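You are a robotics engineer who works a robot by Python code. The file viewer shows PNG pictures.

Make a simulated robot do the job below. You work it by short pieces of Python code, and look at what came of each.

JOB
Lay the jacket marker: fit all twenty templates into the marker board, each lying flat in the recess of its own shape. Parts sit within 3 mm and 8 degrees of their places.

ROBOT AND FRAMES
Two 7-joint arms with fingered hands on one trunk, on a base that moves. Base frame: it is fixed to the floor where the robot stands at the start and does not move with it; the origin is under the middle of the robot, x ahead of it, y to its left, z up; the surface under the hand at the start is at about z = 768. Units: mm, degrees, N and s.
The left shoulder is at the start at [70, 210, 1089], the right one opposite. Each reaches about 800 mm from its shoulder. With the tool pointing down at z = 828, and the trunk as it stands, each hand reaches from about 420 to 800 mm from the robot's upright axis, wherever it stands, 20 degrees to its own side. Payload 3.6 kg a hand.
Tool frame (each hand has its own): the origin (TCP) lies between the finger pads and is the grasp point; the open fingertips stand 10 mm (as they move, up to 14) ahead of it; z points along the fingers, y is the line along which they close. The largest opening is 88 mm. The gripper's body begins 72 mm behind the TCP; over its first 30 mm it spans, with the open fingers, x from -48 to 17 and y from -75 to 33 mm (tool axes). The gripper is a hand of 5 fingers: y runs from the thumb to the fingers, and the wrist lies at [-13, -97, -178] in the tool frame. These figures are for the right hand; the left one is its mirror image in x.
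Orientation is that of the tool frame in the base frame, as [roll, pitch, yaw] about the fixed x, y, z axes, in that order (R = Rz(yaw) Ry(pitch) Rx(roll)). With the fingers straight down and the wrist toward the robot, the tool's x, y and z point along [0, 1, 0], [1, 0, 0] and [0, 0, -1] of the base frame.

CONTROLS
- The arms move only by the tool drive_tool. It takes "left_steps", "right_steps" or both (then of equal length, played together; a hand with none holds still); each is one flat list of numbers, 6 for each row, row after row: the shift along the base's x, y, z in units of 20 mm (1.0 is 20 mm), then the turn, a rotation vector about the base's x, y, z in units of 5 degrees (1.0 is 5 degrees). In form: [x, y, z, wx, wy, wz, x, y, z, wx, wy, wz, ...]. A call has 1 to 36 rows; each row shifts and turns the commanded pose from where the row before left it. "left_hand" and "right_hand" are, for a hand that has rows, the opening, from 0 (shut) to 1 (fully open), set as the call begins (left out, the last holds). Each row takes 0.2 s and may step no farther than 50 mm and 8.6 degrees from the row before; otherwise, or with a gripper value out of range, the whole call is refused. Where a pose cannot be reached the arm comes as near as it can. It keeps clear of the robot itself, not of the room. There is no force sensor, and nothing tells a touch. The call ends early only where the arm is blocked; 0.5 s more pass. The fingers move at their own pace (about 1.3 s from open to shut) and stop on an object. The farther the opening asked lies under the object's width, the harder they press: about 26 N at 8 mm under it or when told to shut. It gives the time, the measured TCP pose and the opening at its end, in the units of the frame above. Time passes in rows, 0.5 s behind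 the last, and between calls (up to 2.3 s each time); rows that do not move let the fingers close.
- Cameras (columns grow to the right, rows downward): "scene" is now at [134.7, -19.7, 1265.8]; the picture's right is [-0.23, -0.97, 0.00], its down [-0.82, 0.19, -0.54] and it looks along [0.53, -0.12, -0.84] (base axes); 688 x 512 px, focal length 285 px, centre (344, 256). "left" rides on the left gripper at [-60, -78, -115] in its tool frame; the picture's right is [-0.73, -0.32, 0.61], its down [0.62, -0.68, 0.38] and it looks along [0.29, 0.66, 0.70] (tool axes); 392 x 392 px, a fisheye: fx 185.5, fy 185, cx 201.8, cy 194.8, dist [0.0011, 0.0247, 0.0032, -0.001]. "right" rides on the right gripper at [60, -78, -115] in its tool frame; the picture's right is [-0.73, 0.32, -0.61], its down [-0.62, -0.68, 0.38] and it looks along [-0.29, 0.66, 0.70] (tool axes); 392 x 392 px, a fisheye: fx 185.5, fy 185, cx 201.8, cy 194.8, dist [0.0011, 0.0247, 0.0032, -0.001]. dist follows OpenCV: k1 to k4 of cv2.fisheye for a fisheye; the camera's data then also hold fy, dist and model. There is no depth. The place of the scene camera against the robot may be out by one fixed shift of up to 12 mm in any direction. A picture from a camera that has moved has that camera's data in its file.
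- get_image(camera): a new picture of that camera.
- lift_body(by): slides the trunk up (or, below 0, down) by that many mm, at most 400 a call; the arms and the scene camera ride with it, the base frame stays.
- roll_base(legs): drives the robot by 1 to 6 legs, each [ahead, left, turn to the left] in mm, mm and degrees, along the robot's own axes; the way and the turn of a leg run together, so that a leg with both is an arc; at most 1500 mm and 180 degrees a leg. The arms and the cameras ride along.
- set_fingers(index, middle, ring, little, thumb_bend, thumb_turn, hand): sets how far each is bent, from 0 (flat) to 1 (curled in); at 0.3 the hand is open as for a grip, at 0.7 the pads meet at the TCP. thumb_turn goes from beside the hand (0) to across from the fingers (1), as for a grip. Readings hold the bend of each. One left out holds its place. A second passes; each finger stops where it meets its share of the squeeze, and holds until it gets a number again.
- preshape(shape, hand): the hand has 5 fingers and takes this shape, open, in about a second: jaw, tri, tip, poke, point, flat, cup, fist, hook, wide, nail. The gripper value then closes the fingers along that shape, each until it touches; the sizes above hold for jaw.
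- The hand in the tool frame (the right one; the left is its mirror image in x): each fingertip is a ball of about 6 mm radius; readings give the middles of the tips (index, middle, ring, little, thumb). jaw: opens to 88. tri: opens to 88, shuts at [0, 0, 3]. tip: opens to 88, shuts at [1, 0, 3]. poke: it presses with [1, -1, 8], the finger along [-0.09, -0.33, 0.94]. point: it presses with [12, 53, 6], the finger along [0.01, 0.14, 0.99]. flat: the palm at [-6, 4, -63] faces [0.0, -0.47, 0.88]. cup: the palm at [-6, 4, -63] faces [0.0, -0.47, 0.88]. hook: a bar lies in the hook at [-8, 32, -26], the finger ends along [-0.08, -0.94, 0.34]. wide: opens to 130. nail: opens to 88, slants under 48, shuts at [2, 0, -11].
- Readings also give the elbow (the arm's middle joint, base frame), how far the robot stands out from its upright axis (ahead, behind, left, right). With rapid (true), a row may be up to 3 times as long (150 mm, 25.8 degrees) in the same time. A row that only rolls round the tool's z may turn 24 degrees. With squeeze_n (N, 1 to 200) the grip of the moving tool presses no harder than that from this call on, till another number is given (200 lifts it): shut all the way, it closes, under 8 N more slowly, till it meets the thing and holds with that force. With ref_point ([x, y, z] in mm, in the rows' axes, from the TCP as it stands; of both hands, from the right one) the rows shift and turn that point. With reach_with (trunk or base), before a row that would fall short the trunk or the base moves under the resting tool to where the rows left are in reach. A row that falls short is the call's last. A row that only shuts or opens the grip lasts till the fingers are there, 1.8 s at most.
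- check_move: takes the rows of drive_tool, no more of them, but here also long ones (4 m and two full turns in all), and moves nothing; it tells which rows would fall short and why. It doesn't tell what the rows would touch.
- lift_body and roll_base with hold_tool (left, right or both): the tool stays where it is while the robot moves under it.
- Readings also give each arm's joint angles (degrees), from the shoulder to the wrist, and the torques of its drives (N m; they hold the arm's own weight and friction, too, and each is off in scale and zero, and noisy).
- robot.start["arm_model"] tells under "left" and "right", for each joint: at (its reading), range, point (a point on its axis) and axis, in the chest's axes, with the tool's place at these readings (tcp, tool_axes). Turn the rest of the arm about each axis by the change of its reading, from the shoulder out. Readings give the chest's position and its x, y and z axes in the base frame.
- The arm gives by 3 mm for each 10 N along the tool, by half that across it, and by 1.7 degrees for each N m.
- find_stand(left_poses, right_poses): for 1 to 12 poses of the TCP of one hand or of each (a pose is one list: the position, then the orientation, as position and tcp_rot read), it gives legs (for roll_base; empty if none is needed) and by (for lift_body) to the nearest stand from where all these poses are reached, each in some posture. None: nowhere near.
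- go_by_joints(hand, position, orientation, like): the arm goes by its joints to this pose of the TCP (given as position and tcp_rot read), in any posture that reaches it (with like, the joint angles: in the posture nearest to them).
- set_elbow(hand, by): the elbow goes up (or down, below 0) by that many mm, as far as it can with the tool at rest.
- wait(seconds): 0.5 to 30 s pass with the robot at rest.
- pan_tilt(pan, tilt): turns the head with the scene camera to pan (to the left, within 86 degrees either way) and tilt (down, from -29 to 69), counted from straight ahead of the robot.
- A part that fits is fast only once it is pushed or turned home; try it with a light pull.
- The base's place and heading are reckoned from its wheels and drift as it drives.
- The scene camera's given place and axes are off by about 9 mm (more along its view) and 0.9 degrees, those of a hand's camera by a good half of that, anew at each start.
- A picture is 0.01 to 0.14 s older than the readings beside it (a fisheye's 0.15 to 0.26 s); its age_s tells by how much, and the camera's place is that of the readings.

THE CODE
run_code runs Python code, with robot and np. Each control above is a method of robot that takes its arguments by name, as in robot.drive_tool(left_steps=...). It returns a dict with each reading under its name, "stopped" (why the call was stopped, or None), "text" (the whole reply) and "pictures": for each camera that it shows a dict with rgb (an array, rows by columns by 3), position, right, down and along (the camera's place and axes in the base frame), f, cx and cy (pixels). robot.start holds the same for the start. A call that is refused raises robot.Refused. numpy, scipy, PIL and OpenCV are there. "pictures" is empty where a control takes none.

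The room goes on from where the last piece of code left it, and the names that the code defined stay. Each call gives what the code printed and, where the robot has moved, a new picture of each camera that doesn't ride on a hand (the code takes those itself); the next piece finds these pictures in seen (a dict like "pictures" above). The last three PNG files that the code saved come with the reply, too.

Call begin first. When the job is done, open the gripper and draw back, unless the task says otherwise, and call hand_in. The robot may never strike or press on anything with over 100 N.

Request:
begin()

```text
The code runs in /workdir/runs/start0.
time: 0.0
left_position: [552.0, 137.9, 1089.2]
left_tcp_rot: [-179.9, 0.0, 90.0]
left_gripper_width: 87.9
left_shape: jaw
left_bend: [0.3, 0.3, 0.3, 0.3, 0.3, 0.97]
left_fingertips: [[-4.5, 49.0, 2.0], [8.2, 50.0, 3.7], [22.8, 50.0, 0.4], [35.9, 48.1, -16.0], [-0.2, -50.1, 1.3]]
left_joint angles: [119.3, 40.8, -95.3, 101.0, 82.1, -80.9, 61.1]
left_joint torques: [13.14, -1.97, 5.51, -2.16, -0.36, 0.26, -0.05]
left_elbow: [289.7, 389.3, 1210.3]
right_position: [506.9, -260.0, 980.5]
right_tcp_rot: [-179.9, 0.0, 90.0]
right_gripper_width: 87.6
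right_shape: jaw
right_bend: [0.3, 0.3, 0.3, 0.3, 0.3, 0.97]
right_fingertips: [[4.5, 49.1, 2.1], [-9.1, 49.7, 2.9], [-23.2, 50.1, -0.6], [-35.9, 48.1, -16.2], [-0.2, -50.6, 0.6]]
right_joint angles: [86.3, 67.0, -71.6, 120.2, 66.9, -80.9, 52.5]
right_joint torques: [14.06, 1.47, 5.39, -0.73, -0.46, 0.33, -0.01]
right_elbow: [215.7, -484.3, 1089.0]
trunk travel left (down, up): [-625.0, 315.0]
robot x, y, heading: [0.8, 0.9, 0.0]
stands out: [615.0, 267.0, 455.0, 553.0]
chest position: [2.9, -0.4, 1088.2]
chest axes: [[1.0, 0.0, -0.0027], [0.0, 1.0, 0.0005], [0.0027, -0.0005, 1.0]]
head pan, tilt: [-13.2, 57.0]
at 0 s; pictures: scene
```

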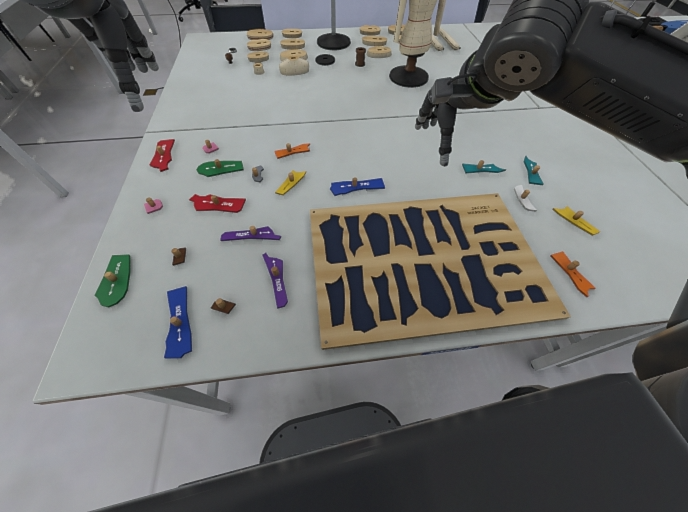

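```python
from PIL import Image
import cv2, json
print(robot.start.keys())
print(robot.start['arm_model'])
p=robot.start['pictures']['scene']
print({k:v for k,v in p.items() if k!='rgb'})
im=p['rgb']
Image.fromarray(im).save('s0.png')
Image.fromarray(im[120:380,80:620]).resize((1620,780),Image.LANCZOS).save('a.png')
l=robot.get_image(camera='left'); r=robot.get_image(camera='right')
print(l.keys()); print({k:v for k,v in l['pictures']['left'].items() if k!='rgb'})
Image.fromarray(np.hstack([l['pictures']['left']['rgb'],r['pictures']['right']['rgb']])).resize((1568,784),Image.LANCZOS).save('b.png')
```

```text
dict_keys(['stopped', 'text', 'time', 'left_position', 'left_tcp_rot', 'left_gripper_width', 'left_shape', 'left_bend', 'left_fingertips', 'left_joint angles', 'left_joint torques', 'left_elbow', 'right_position', 'right_tcp_rot', 'right_gripper_width', 'right_shape', 'right_bend', 'right_fingertips', 'right_joint angles', 'right_joint torques', 'right_elbow', 'trunk travel left (down, up)', 'robot x, y, heading', 'stands out', 'chest position', 'chest axes', 'head pan, tilt', 'pictures', 'arm_model'])
{'left': {'at': [119.26, 40.8, -95.33, 101.03, 82.1, -80.94, 61.14], 'range': [[-66.0, 170.0], [-23.0, 147.0], [-147.0, 147.0], [2.0, 144.0], [-164.0, 164.0], [-81.0, 81.0], [-172.0, 172.0]], 'point': [[67.0, 142.9, 0.3], [67.0, 210.8, 0.2], [127.7, 271.0, 34.4], [287.1, 389.4, 121.2], [353.6, 323.3, 148.3], [447.7, 152.0, 180.7], [480.9, 152.0, 136.9]], 'axis': [[0.0, -1.0, 0.0005], [-0.4912, 0.0004, 0.8711], [-0.6594, -0.6536, -0.3715], [0.4361, 0.0699, -0.8972], [-0.4749, 0.8647, -0.1635], [-0.6972, -0.483, -0.5298], [-0.6052, 0.0003, 0.7961]], 'slides': [False, False, False, False, False, False, False], 'tcp': [545.3, 139.4, 3.3], 'tool_axes': [[-0.0001, 1.0, -0.0005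], [1.0, 0.0001, 0.0042], [0.0042, -0.0005, -1.0]]}, 'right': {'at': [86.27, 66.97, -71.6, 120.16, 66.86, -80.88, 52.51], 'range': [[-66.0, 170.0], [-23.0, 147.0], [-147.0, 147.0], [2.0, 144.0], [-164.0, 164.0], [-81.0, 81.0], [-172.0, 172.0]], 'point': [[67.0, -141.8, 0.4], [67.0, -209.8, 0.4], [102.9, -294.5, -1.8], [212.7, -481.3, 0.7], [289.1, -426.0, 26.0], [402.9, -270.9, 72.9], [436.2, -270.9, 29.2]], 'axis': [[0.0, -1.0, 0.0005], [-0.0624, -0.0005, -0.9981], [0.3904, -0.9203, -0.0239], [-0.2307, -0.123, 0.9652], [0.5745, 0.7834, 0.2371], [0.6315, -0.6085, 0.4806], [0.6053, -0.0005, -0.796]], 'slides': [False, False, False, False, False, False, False], 'tcp': [500.5, -258.4, -104.5], 'tool_axes': [[0.0002, 1.0, -0.0005], [1.0, -0.0002, 0.0043], [0.0043, -0.0005, -1.0]]}}
{'position': array([ 134.7,  -19.7, 1265.8]), 'right': array([-2.277e-01, -9.737e-01,  1.000e-04]), 'down': array([-0.8181,  0.1913, -0.5423]), 'along': array([ 0.528 , -0.1236, -0.8402]), 'f': 284.6, 'cx': 344.0, 'cy': 256.0, 'age_s': 0.038}
dict_keys(['stopped', 'text', 'taken', 'pictures'])
{'position': array([ 472.9,   77.7, 1202.7]), 'right': array([-0.3228, -0.7263, -0.6069]), 'down': array([-0.6826,  0.6229, -0.3822]), 'along': array([ 0.6557,  0.2909, -0.6967]), 'f': 185.5, 'cx': 201.8, 'cy': 194.8, 'fy': 185.0, 'dist': array([ 0.0011,  0.0247,  0.0032, -0.001 ]), 'model': 'fisheye', 'age_s': 0.252}
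at 0 s; pictures: s0.png, a.png, b.png
```

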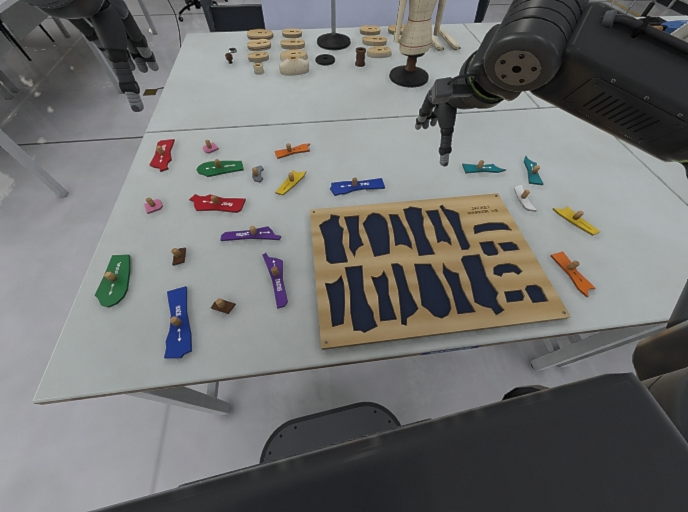

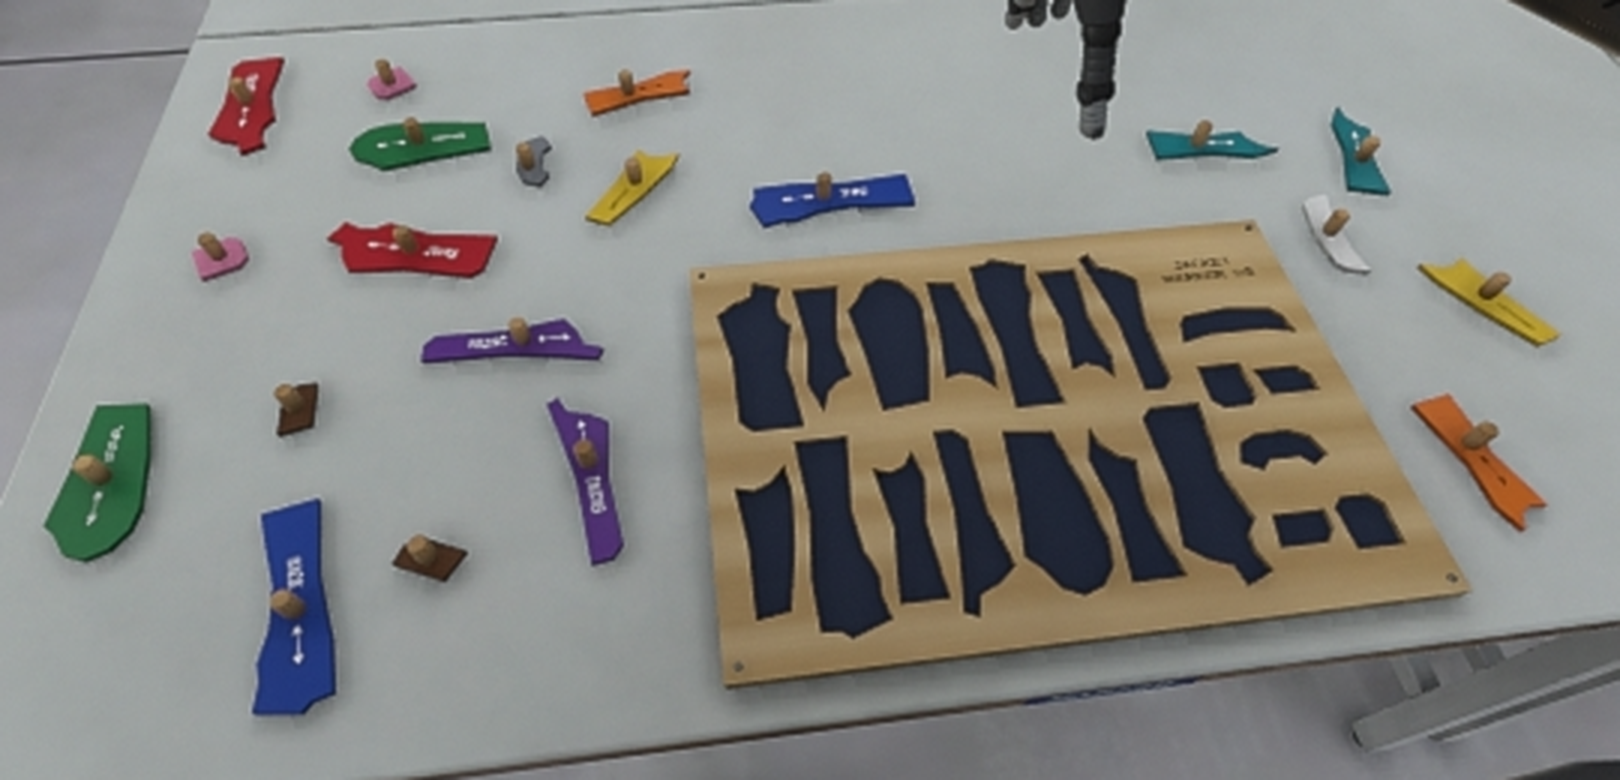

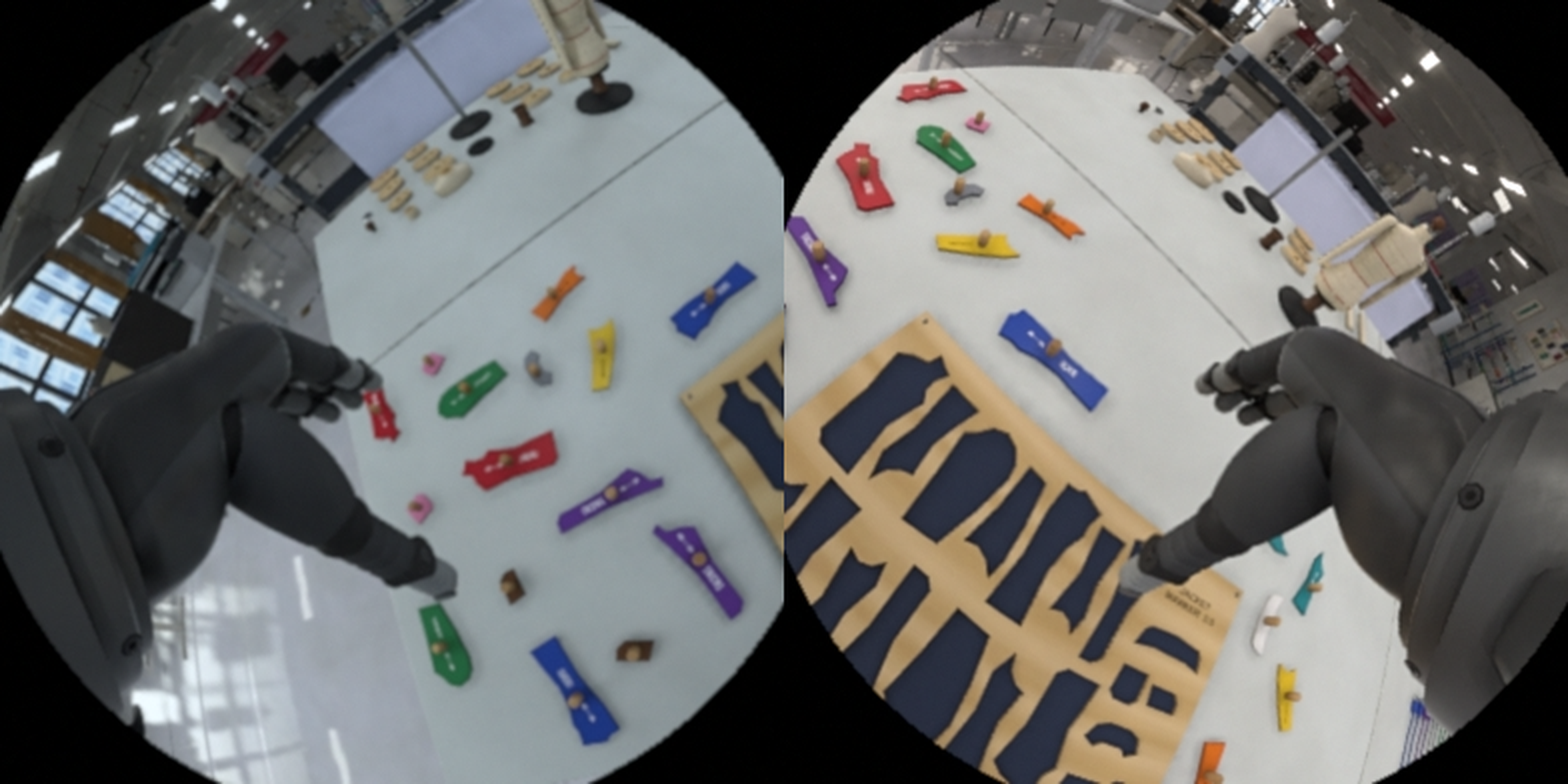

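```python
lib = r'''
import numpy as np, cv2, pickle, time
from PIL import Image
from scipy.spatial.transform import Rotation as Rot
from scipy import optimize as opt, ndimage as ndi
def Rm(rpy): return Rot.from_euler('xyz',rpy,degrees=True).as_matrix()
def Rz(a): return Rot.from_euler('z',a,degrees=True).as_matrix()
def camR(c):
    R=np.array([c['right'],c['down'],c['along']],float).T
    u,s,vt=np.linalg.svd(R); return u@vt
def proj(c,P):
    P=np.asarray(P,float); q=(P-c['position'])@camR(c)
    if c.get('model')=='fisheye':
        r=np.hypot(q[...,0],q[...,1])+1e-12; th=np.arctan2(r,q[...,2]); k=c['dist']; t2=th*th
        td=th*(1+t2*(k[0]+t2*(k[1]+t2*(k[2]+t2*k[3]))))
        return np.stack([c['cx']+c['f']*td*q[...,0]/r,c['cy']+c['fy']*td*q[...,1]/r],-1)
    z=np.where(q[...,2]>1,q[...,2],1e-3)
    return np.stack([c['cx']+c['f']*q[...,0]/z,c['cy']+c['f']*q[...,1]/z],-1)
def ray(c,uv):
    uv=np.asarray(uv,float)
    x=(uv[...,0]-c['cx'])/c['f']; y=(uv[...,1]-c['cy'])/c.get('fy',c['f'])
    if c.get('model')=='fisheye':
        td=np.hypot(x,y)+1e-12; th=td.copy(); k=c['dist']
        for i in range(12):
            t2=th*th; th=td/(1+t2*(k[0]+t2*(k[1]+t2*(k[2]+t2*k[3]))))
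        d=np.stack([np.sin(th)*x/td,np.sin(th)*y/td,np.cos(th)],-1)
    else:
        d=np.stack([x,y,np.ones_like(x)],-1); d/=np.linalg.norm(d,axis=-1,keepdims=True)
    return d@camR(c).T
def hit(c,uv,z):
    d=ray(c,uv); t=(z-c['position'][2])/d[...,2]
    return c['position']+d*t[...,None]
def ortho(c,z,x0,x1,y0,y1,s=2,img=None):
    # picture: up = +x, left = +y ; pixel (r,c) -> x=x1-r/s, y=y1-c/s
    xs=x1-np.arange(int((x1-x0)*s))/s; ys=y1-np.arange(int((y1-y0)*s))/s
    X,Y=np.meshgrid(xs,ys,indexing='ij')
    uv=proj(c,np.stack([X,Y,np.full_like(X,z)],-1)).astype(np.float32)
    return cv2.remap(c['rgb'] if img is None else img,uv[...,0],uv[...,1],cv2.INTER_CUBIC)
def grid(im,x0,x1,y0,y1,s,step=50):
    im=np.ascontiguousarray(im).copy()
    for x in range(int(np.ceil(x0/step)*step),int(x1)+1,step):
        r=int((x1-x)*s); cv2.line(im,(0,r),(12,r),(255,0,0),1); cv2.putText(im,str(x),(14,r+4),0,0.4,(255,0,0),1)
        for y in range(int(np.ceil(y0/step)*step),int(y1)+1,step):
            cv2.circle(im,(int((y1-y)*s),r),1,(255,0,0),-1)
    for y in range(int(np.ceil(y0/step)*step),int(y1)+1,step):
        cc=int((y1-y)*s); cv2.line(im,(cc,0),(cc,12),(255,0,0),1); cv2.putText(im,str(y),(cc-12,24),0,0.4,(255,0,0),1)
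    return im
def save(im,n,sc=1):
    I=Image.fromarray(np.ascontiguousarray(im).astype(np.uint8))
    if sc!=1: I=I.resize((int(I.width*sc),int(I.height*sc)),Image.BICUBIC)
    I.save(n)
'''
open('lib.py','w').write(lib); exec(lib)
S0=robot.start['pictures']['scene']
o=ortho(S0,772,200,800,-600,400,1.6)
save(grid(o,200,800,-600,400,1.6),'a.png')
```

```text
at 0 s; pictures: a.png
```

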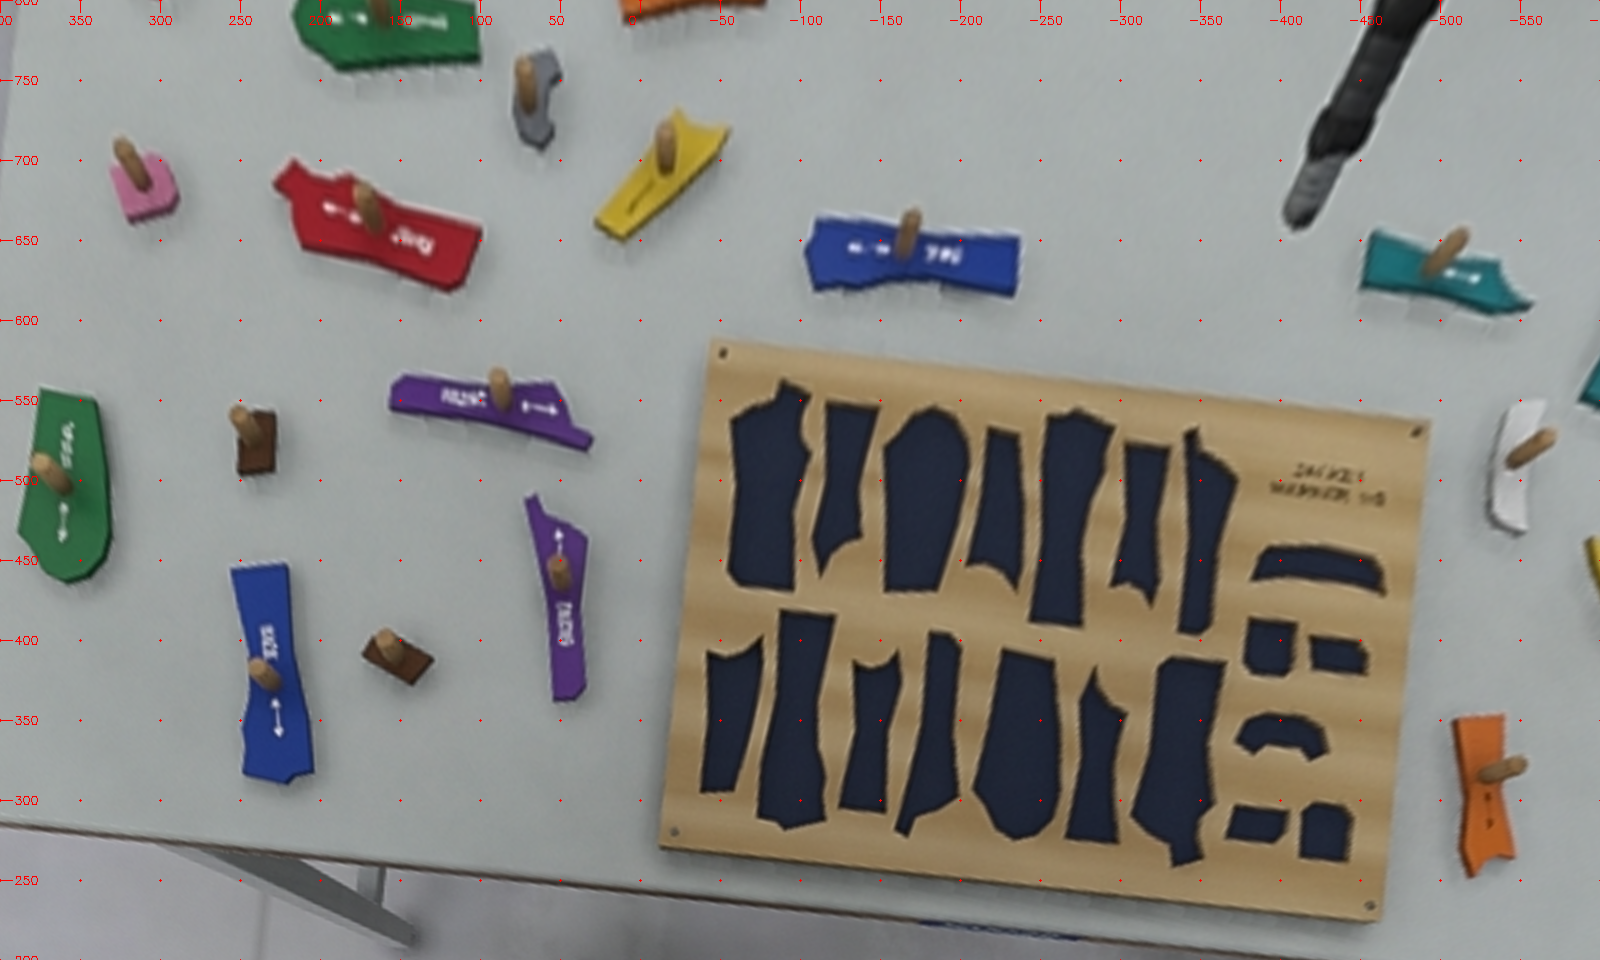

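```python
o=ortho(S0,772,150,1050,-750,500,1.3)
save(grid(o,150,1050,-750,500,1.3),'a.png')
print(robot.start['text'])
```

```text
time: 0.0
left_position: [552.0, 137.9, 1089.2]
left_tcp_rot: [-179.9, 0.0, 90.0]
left_gripper_width: 87.9
left_shape: jaw
left_bend: [0.3, 0.3, 0.3, 0.3, 0.3, 0.97]
left_fingertips: [[-4.5, 49.0, 2.0], [8.2, 50.0, 3.7], [22.8, 50.0, 0.4], [35.9, 48.1, -16.0], [-0.2, -50.1, 1.3]]
left_joint angles: [119.3, 40.8, -95.3, 101.0, 82.1, -80.9, 61.1]
left_joint torques: [13.14, -1.97, 5.51, -2.16, -0.36, 0.26, -0.05]
left_elbow: [289.7, 389.3, 1210.3]
right_position: [506.9, -260.0, 980.5]
right_tcp_rot: [-179.9, 0.0, 90.0]
right_gripper_width: 87.6
right_shape: jaw
right_bend: [0.3, 0.3, 0.3, 0.3, 0.3, 0.97]
right_fingertips: [[4.5, 49.1, 2.1], [-9.1, 49.7, 2.9], [-23.2, 50.1, -0.6], [-35.9, 48.1, -16.2], [-0.2, -50.6, 0.6]]
right_joint angles: [86.3, 67.0, -71.6, 120.2, 66.9, -80.9, 52.5]
right_joint torques: [14.06, 1.47, 5.39, -0.73, -0.46, 0.33, -0.01]
right_elbow: [215.7, -484.3, 1089.0]
trunk travel left (down, up): [-625.0, 315.0]
robot x, y, heading: [0.8, 0.9, 0.0]
stands out: [615.0, 267.0, 455.0, 553.0]
chest position: [2.9, -0.4, 1088.2]
chest axes: [[1.0, 0.0, -0.0027], [0.0, 1.0, 0.0005], [0.0027, -0.0005, 1.0]]
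head pan, tilt: [-13.2, 57.0]
at 0 s; pictures: a.png
```

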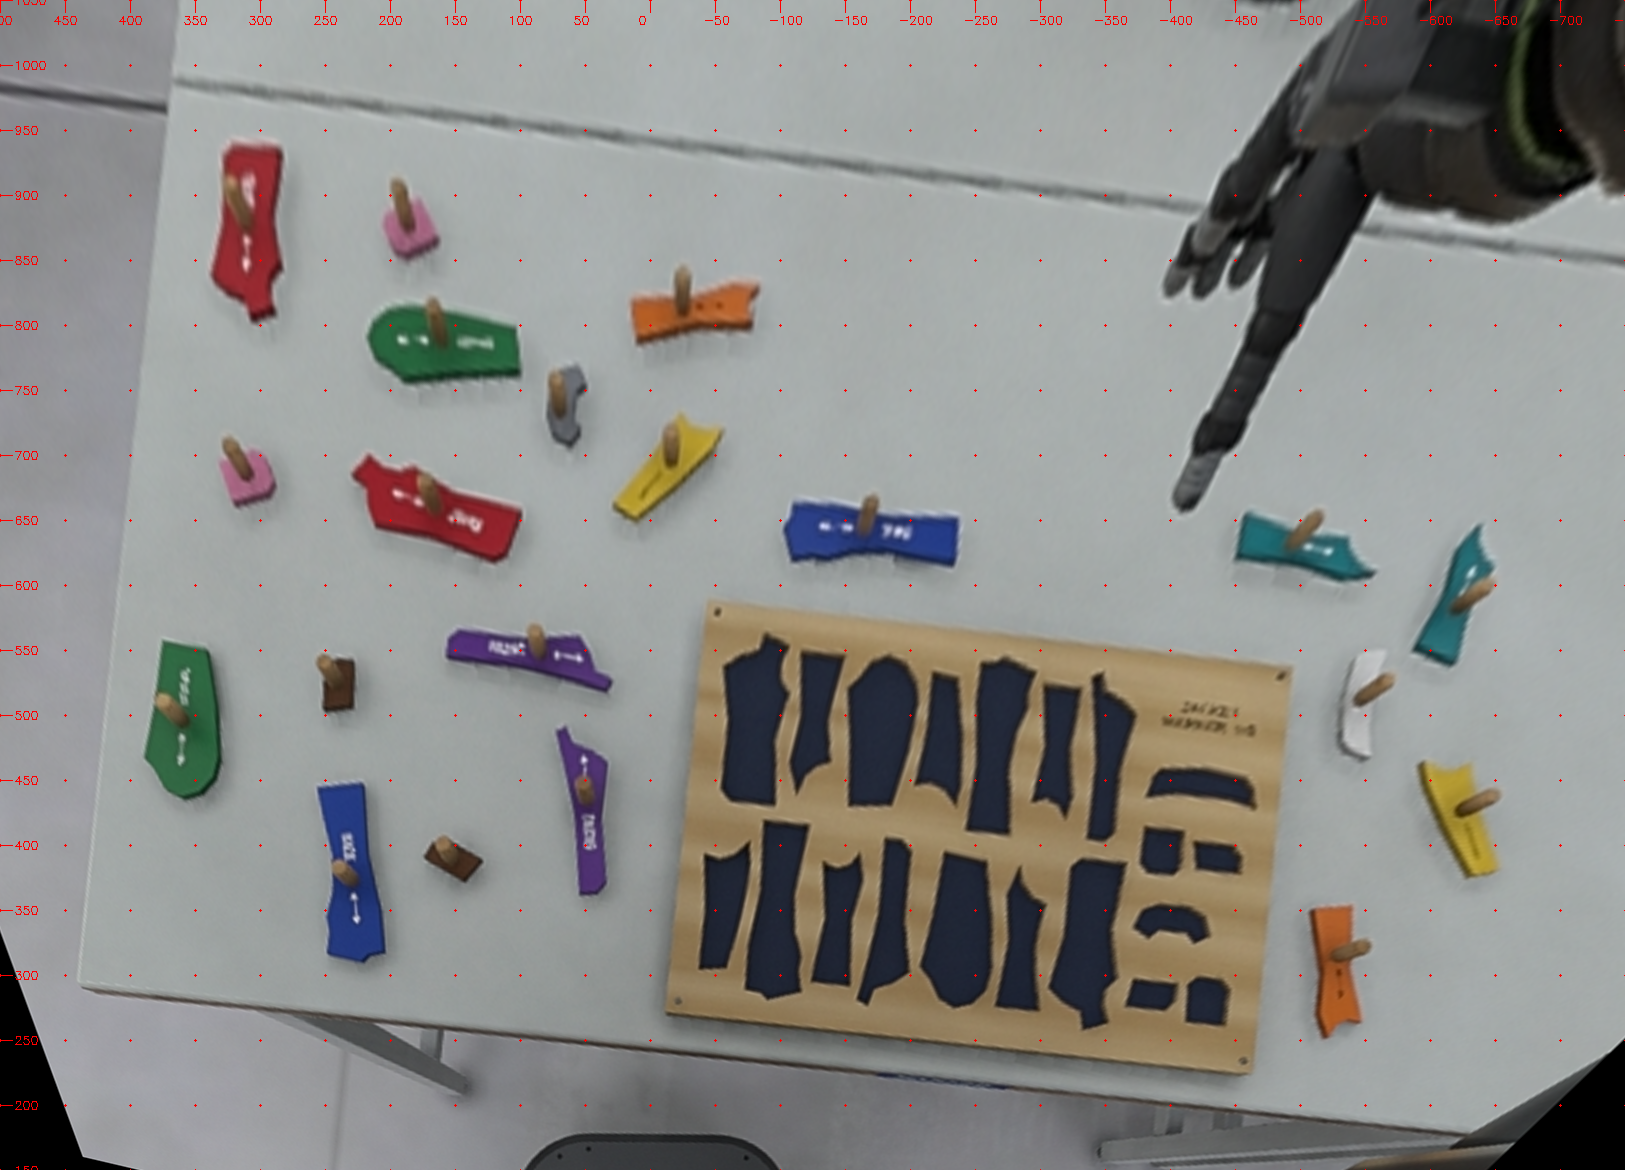

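```python
lib2 = r'''
AM=robot.start['arm_model']
def fk(h,q,full=False):
    m=AM[h]; R=np.eye(3); t=np.zeros(3); ax=[];pt=[]
    for i in range(7):
        a=np.array(m['axis'][i]); a=a/np.linalg.norm(a); p=np.array(m['point'][i])
        ax.append(R@a); pt.append(R@p+t)
        th=np.radians(q[i]-m['at'][i]); K=np.array([[0,-a[2],a[1]],[a[2],0,-a[0]],[-a[1],a[0],0]])
        Ri=np.eye(3)+np.sin(th)*K+(1-np.cos(th))*K@K
        t=t+R@(p-Ri@p); R=R@Ri
    P=R@np.array(m['tcp'])+t; Rt=R@np.array(m['tool_axes']).T
    if full: return P,Rt,np.array(ax),np.array(pt)
    return P,Rt
def ik(h,P,R,q0,it=60,margin=2):
    rg=np.array(AM[h]['range'],float); lo=rg[:,0]+margin; hi=rg[:,1]-margin
    q=np.clip(np.array(q0,float),lo,hi)
    for k in range(it):
        p,r,ax,pt=fk(h,q,True)
        e=np.r_[(P-p)/200,Rot.from_matrix(R@r.T).as_rotvec()]
        if np.linalg.norm(e)<2e-3: return q,True
        J=np.vstack([np.cross(ax,p-pt).T/200,ax.T])
        act=np.ones(7,bool)
        for j in range(3):
            Ja=J*act; dq=np.degrees(Ja.T@np.linalg.solve(Ja@Ja.T+0.002*np.eye(6),e))
            bad=((q<=lo+1e-6)&(dq<0))|((q>=hi-1e-6)&(dq>0))
            if not bad.any(): break
            act&=~bad
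        mx=np.abs(dq).max()
        if mx>15: dq*=15/mx
        q=np.clip(q+dq,lo,hi)
    return q,False
def Rdown(yaw): return Rm([180,0,90+yaw])
'''
open('lib2.py','w').write(lib2); exec(lib2)
def yawrange(h,P):
    q0=AM[h]['at']; q,ok=ik(h,P,Rdown(20 if h=='right' else -20),q0,150)
    if not ok: return None
    out=[]
    for sg in(-1,1):
        qq=q; y=20 if h=='right' else -20
        while abs(y)<270:
            q2,ok=ik(h,P,Rdown(y+sg*10),qq)
            if not ok:break
            qq=q2;y+=sg*10
        out.append(y)
    return out
for dz in (0,120,240):
    print('dz',dz)
    for x in (300,400,500,600,700):
        print(x,[yawrange('right',np.array([x,y,795-1088-dz])) for y in (200,50,-100,-250,-400,-550)])
```

```text
dz 0
300 [[20, 170], [-20, 240], None, None, [-10, 210], [-200, 110]]
400 [[0, 150], [-60, 190], [-60, 240], [-30, 190], [-50, 120], [-80, 80]]
500 [[0, 110], [-60, 140], [-90, 150], [-100, 140], [-90, 100], [-120, 60]]
600 [None, [-50, 100], [-80, 110], [-90, 100], [-100, 70], [-100, 20]]
700 [None, [10, 20], [-50, 50], [-70, 40], None, None]
dz 120
300 [[20, 160], [0, 230], [-50, 270], [-60, 250], [-60, 230], [-40, 40]]
400 [[0, 130], [-50, 190], [-50, 250], [-70, 230], [-110, 180], [-160, 70]]
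500 [[0, 90], [-60, 130], [-100, 150], [-130, 140], [-140, 100], [-130, 40]]
600 [None, [-40, 80], [-80, 90], [-100, 80], [-100, 50], None]
700 [None, None, [-10, 20], [-40, 20], None, None]
dz 240
300 [[0, 90], [-40, 220], [-70, 270], [-90, 270], [-100, 30], [-40, 70]]
400 [[10, 100], [-40, 150], [-60, 270], [-80, 270], [-140, 140], [-30, 30]]
500 [None, [-40, 90], [-100, 110], [-120, 100], [0, 60], None]
600 [None, None, [-40, 50], [-60, 40], None, None]
700 [None, None, None, None, None, None]
at 0 s; pictures: none, as the robot has not moved
```

```python
ims=[]
for pan,tilt in((80,50),(30,60),(-80,50),(0,69)):
    r=robot.pan_tilt(pan=pan,tilt=tilt)
    c=r['pictures']['scene'] if r['pictures'] else robot.get_image(camera='scene')['pictures']['scene']
    ims.append(c)
save(np.vstack([np.hstack([ims[0]['rgb'],ims[1]['rgb']]),np.hstack([ims[2]['rgb'],ims[3]['rgb']])]),'a.png')
r=robot.pan_tilt(pan=-13,tilt=57); print(r['time'])
```

```text
9.0
at 9 s; pictures: scene, a.png
```

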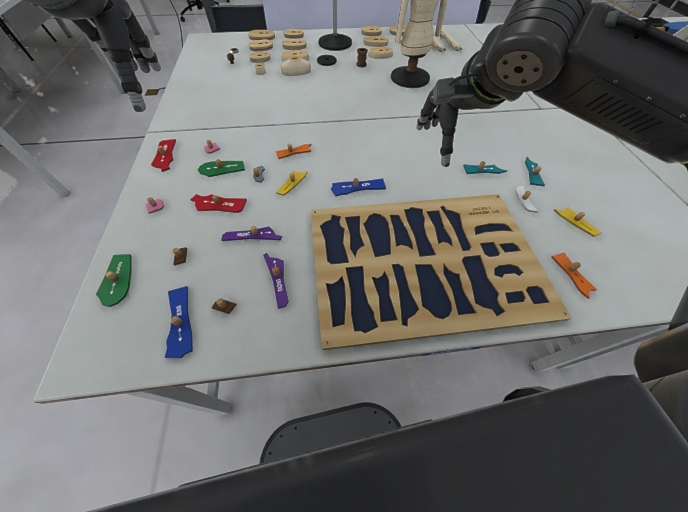

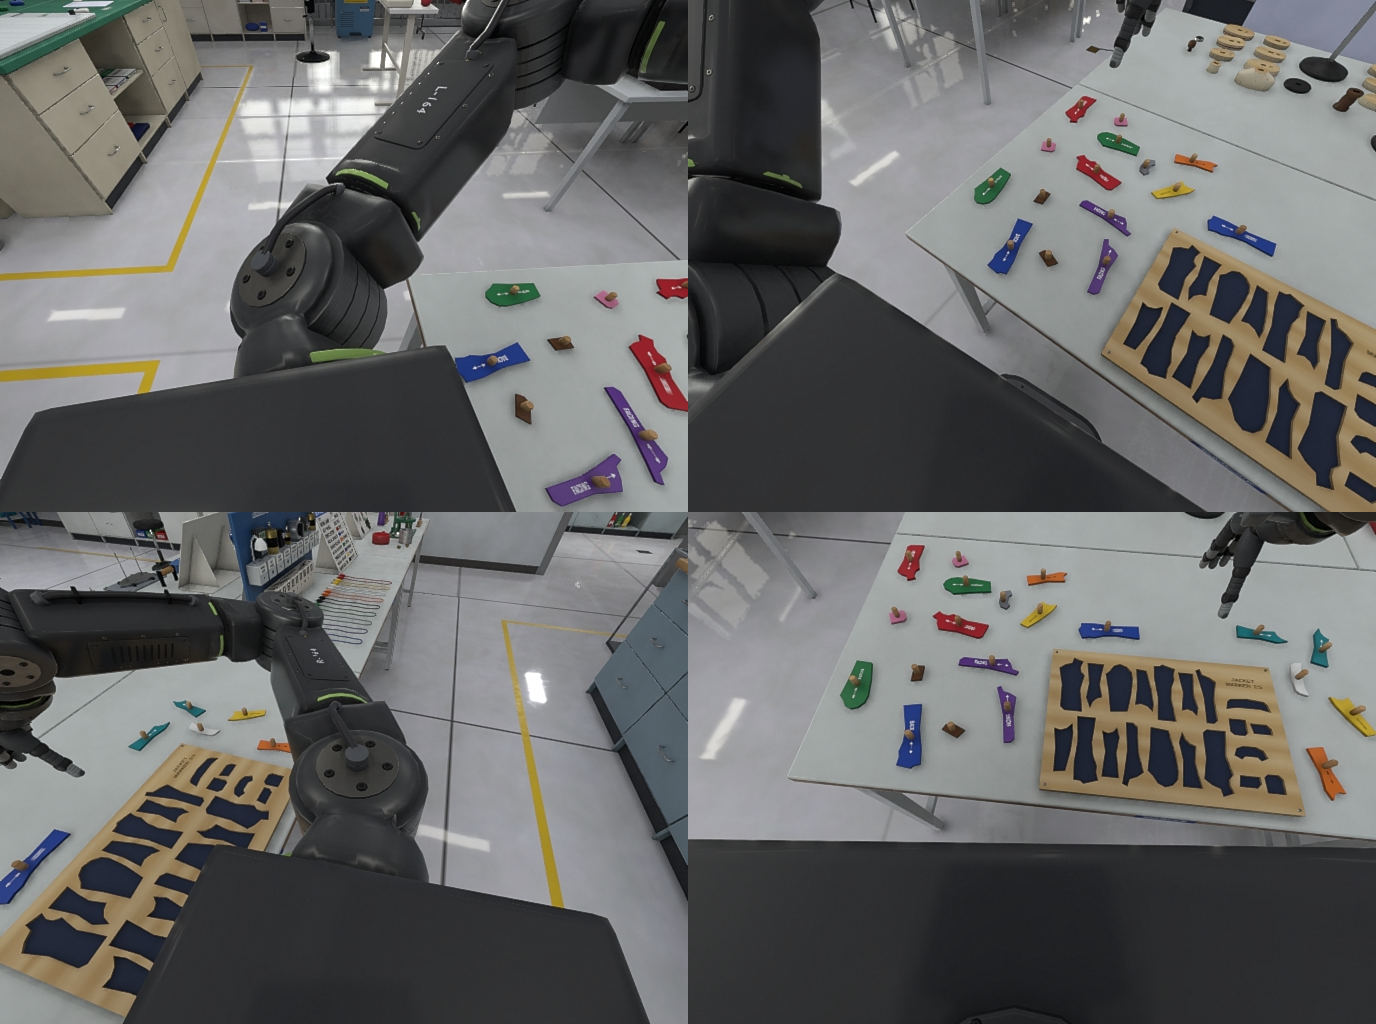

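```python
lib3 = r'''
ST=dict(robot.start) if 'ST' not in globals() else ST
def upd(r):
    for k,v in r.items():
        if k not in('pictures','text'): ST[k]=v
    if r.get('stopped'): print('STOPPED:',r['stopped'])
    return r
def pose(h='right'): return np.array(ST[h+'_position'],float),Rm(ST[h+'_tcp_rot'])
def yawof(R): return np.degrees(np.arctan2(R[1,1],R[0,1]))
def rows_between(P0,R0,P1,R1,v=30,w=7,nmin=1):
    d=np.asarray(P1,float)-P0; rv=Rot.from_matrix(R1@R0.T).as_rotvec(degrees=True)
    n=max(nmin,int(np.ceil(np.linalg.norm(d)/v)),int(np.ceil(np.linalg.norm(rv)/w)))
    return [list(np.r_[d/n/20,rv/n/5])]*n
def drive(rows,h='right',**kw):
    r=None
    for i in range(0,len(rows),36):
        fl=[float(x) for row in rows[i:i+36] for x in row]
        r=upd(robot.drive_tool(**{h+'_steps':fl},**kw))
        if r.get('stopped'): break
    return r
def goto(P,R=None,h='right',v=30,w=7,**kw):
    P0,R0=pose(h)
    if R is None: R=R0
    return drive(rows_between(P0,R0,P,R,v,w),h,**kw)
def chk(P,R,h='right'):
    P0,R0=pose(h); rows=rows_between(P0,R0,P,R,200,30)
    return robot.check_move(**{h+'_steps':[float(x) for row in rows for x in row]})
def snap(h='right'):
    c=dict(robot.get_image(camera=h)['pictures'][h]); c['cam']=h
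    if h!='scene': c['P'],c['R']=pose(h); c['q']=ST[h+'_joint angles']; c['tips']=ST[h+'_fingertips']
    c['base']=ST['robot x, y, heading']
    return c
def show(h='right'):
    P,R=pose(h); print(h,P,ST[h+'_tcp_rot'],'w',ST[h+'_gripper_width'],'q',ST[h+'_joint angles'],'chest',ST['chest position'],'base',ST['robot x, y, heading'],'t',ST['time'])
'''
open('lib3.py','w').write(lib3); exec(lib3)
np.set_printoptions(precision=2,suppress=True,linewidth=160)
r=upd(robot.roll_base(legs=[[-130,0,0]])); print(r['text'])
r=upd(robot.lift_body(by=80)); show()
print(chk([420,-250,850],Rdown(0))['text'])
print(chk([280,-350,800],Rdown(0))['text'])
print(chk([280,-350,800],Rdown(100))['text'])
print(chk([280,-350,800],Rdown(-60))['text'])
```

```text
time: 11.0
left_position: [422.9, 138.7, 1089.0]
left_tcp_rot: [-179.8, -0.1, 90.0]
left_gripper_width: 87.9
left_shape: jaw
left_bend: [0.3, 0.3, 0.3, 0.3, 0.3, 0.97]
left_fingertips: [[-4.5, 49.0, 2.0], [8.2, 50.0, 3.7], [22.8, 50.0, 0.4], [35.9, 48.1, -16.0], [-0.2, -50.1, 1.3]]
left_joint angles: [119.2, 40.7, -95.3, 100.9, 82.1, -81.0, 61.1]
left_joint torques: [13.58, -1.4, 5.73, -1.78, -0.34, 0.18, -0.01]
left_elbow: [159.0, 390.1, 1211.7]
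right_position: [376.5, -260.6, 981.6]
right_tcp_rot: [-179.8, -0.1, 90.0]
right_gripper_width: 87.6
right_shape: jaw
right_bend: [0.3, 0.3, 0.3, 0.3, 0.3, 0.97]
right_fingertips: [[4.5, 49.1, 2.1], [-9.1, 49.7, 2.9], [-23.2, 50.1, -0.6], [-35.9, 48.1, -16.2], [-0.2, -50.6, 0.6]]
right_joint angles: [86.3, 66.9, -71.6, 120.0, 67.0, -80.9, 52.4]
right_joint torques: [14.45, 1.85, 5.36, -0.24, -0.42, 0.27, 0.06]
right_elbow: [87.1, -482.1, 1089.6]
trunk travel left (down, up): [-625.0, 315.0]
robot x, y, heading: [-126.2, 0.9, -0.1]
stands out: [616.0, 267.0, 454.0, 553.0]
chest position: [-126.7, -0.8, 1088.8]
chest axes: [[1.0, 0.0, -0.0033], [0.0, 1.0, 0.0005], [0.0033, -0.0005, 1.0]]
head pan, tilt: [-12.9, 56.9]
right [ 376.9 -259.1 1060.7] [-179.9, 0.0, 90.0] w 87.6 q [86.4, 67.0, -71.8, 120.0, 67.0, -80.8, 52.4] chest [-127.5, -0.2, 1168.7] base [-126.1, 0.9, -0.1] t 12.7
every row is in reach
right fingertips at the last pose, as now bent (base frame): [[467.0, -245.0, 850.0], [468.0, -259.0, 849.0], [468.0, -273.0, 852.0], [466.0, -286.0, 868.0], [368.0, -250.0, 851.0]]
every row is in reach
right fingertips at the last pose, as now bent (base frame): [[327.0, -345.0, 800.0], [328.0, -359.0, 799.0], [328.0, -373.0, 802.0], [326.0, -386.0, 818.0], [228.0, -350.0, 801.0]]
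every row is in reach
right fingertips at the last pose, as now bent (base frame): [[265.0, -302.0, 800.0], [278.0, -299.0, 799.0], [292.0, -296.0, 802.0], [305.0, -296.0, 818.0], [287.0, -399.0, 801.0]]
every row is in reach
right fingertips at the last pose, as now bent (base frame): [[307.0, -390.0, 800.0], [295.0, -398.0, 799.0], [283.0, -405.0, 802.0], [271.0, -409.0, 818.0], [253.0, -307.0, 801.0]]
at 13 s; pictures: scene
```

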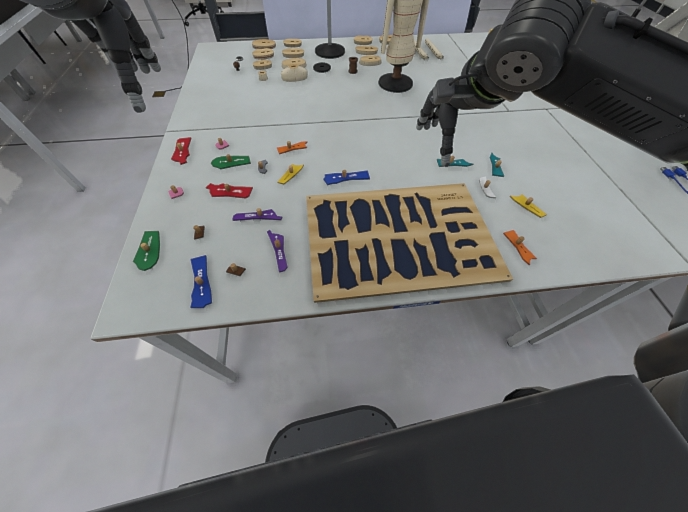

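```python
r=upd(robot.preshape(shape='tri',hand='right')); print(ST['right_fingertips'],ST['right_bend'])
goto([420,-250,880],Rdown(0),right_hand=0.4); show(); print(ST['right_fingertips'],ST['right_bend'])
c1=snap()
goto([420,-250,830],Rdown(0)); show()
c2=snap()
save(np.hstack([c1['rgb'],c2['rgb']]),'a.png',2)
save(grid(ortho(c2,776,220,620,-520,20,3),220,620,-520,20,3),'b.png')
print({k:v for k,v in c2.items() if k!='rgb'})
```

```text
[[7.1, 48.8, 2.0], [-6.7, 50.1, 3.4], [-20.8, -5.2, -42.4], [-30.1, -8.2, -46.5], [-0.2, -50.6, 0.6]] [0.31, 0.3, 0.93, 0.92, 0.33, 0.97]
right [ 418.  -249.5  880.4] [-179.9, -0.1, 90.0] w 34.2 q [74.6, 59.9, -90.1, 108.6, 45.6, -58.3, 61.9] chest [-126.6, 0.1, 1165.0] base [-126.1, 0.9, -0.1] t 16.5
[[7.0, 22.9, 3.1], [-6.9, 23.6, 3.3], [-21.3, -5.6, -45.9], [-30.8, -6.7, -52.5], [-0.4, -24.0, 2.3]] [0.54, 0.54, 0.95, 0.96, 0.55, 1.0]
right [ 421.  -250.9  831.9] [-179.9, 0.0, 90.0] w 34.2 q [68.8, 57.5, -91.1, 103.9, 39.7, -53.4, 64.3] chest [-126.6, 0.1, 1165.0] base [-126.1, 0.9, -0.1] t 17.6
{'position': array([ 342.3, -190. ,  946.1]), 'right': array([ 0.33, -0.73,  0.61]), 'down': array([-0.68, -0.62, -0.38]), 'along': array([ 0.66, -0.29, -0.7 ]), 'f': 185.5, 'cx': 201.8, 'cy': 194.8, 'fy': 185.0, 'dist': array([ 0.  ,  0.02,  0.  , -0.  ]), 'model': 'fisheye', 'age_s': 0.173, 'cam': 'right', 'P': array([ 421. , -250.9,  831.9]), 'R': array([[ 0.,  1., -0.],
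       [ 1., -0.,  0.],
       [ 0., -0., -1.]]), 'q': [68.8, 57.5, -91.1, 103.9, 39.7, -53.4, 64.3], 'tips': [[7.0, 22.9, 3.1], [-6.9, 23.6, 3.3], [-21.3, -5.6, -45.9], [-30.8, -6.7, -52.5], [-0.4, -24.0, 2.3]], 'base': [-126.1, 0.9, -0.1]}
at 18 s; pictures: scene, a.png, b.png
```

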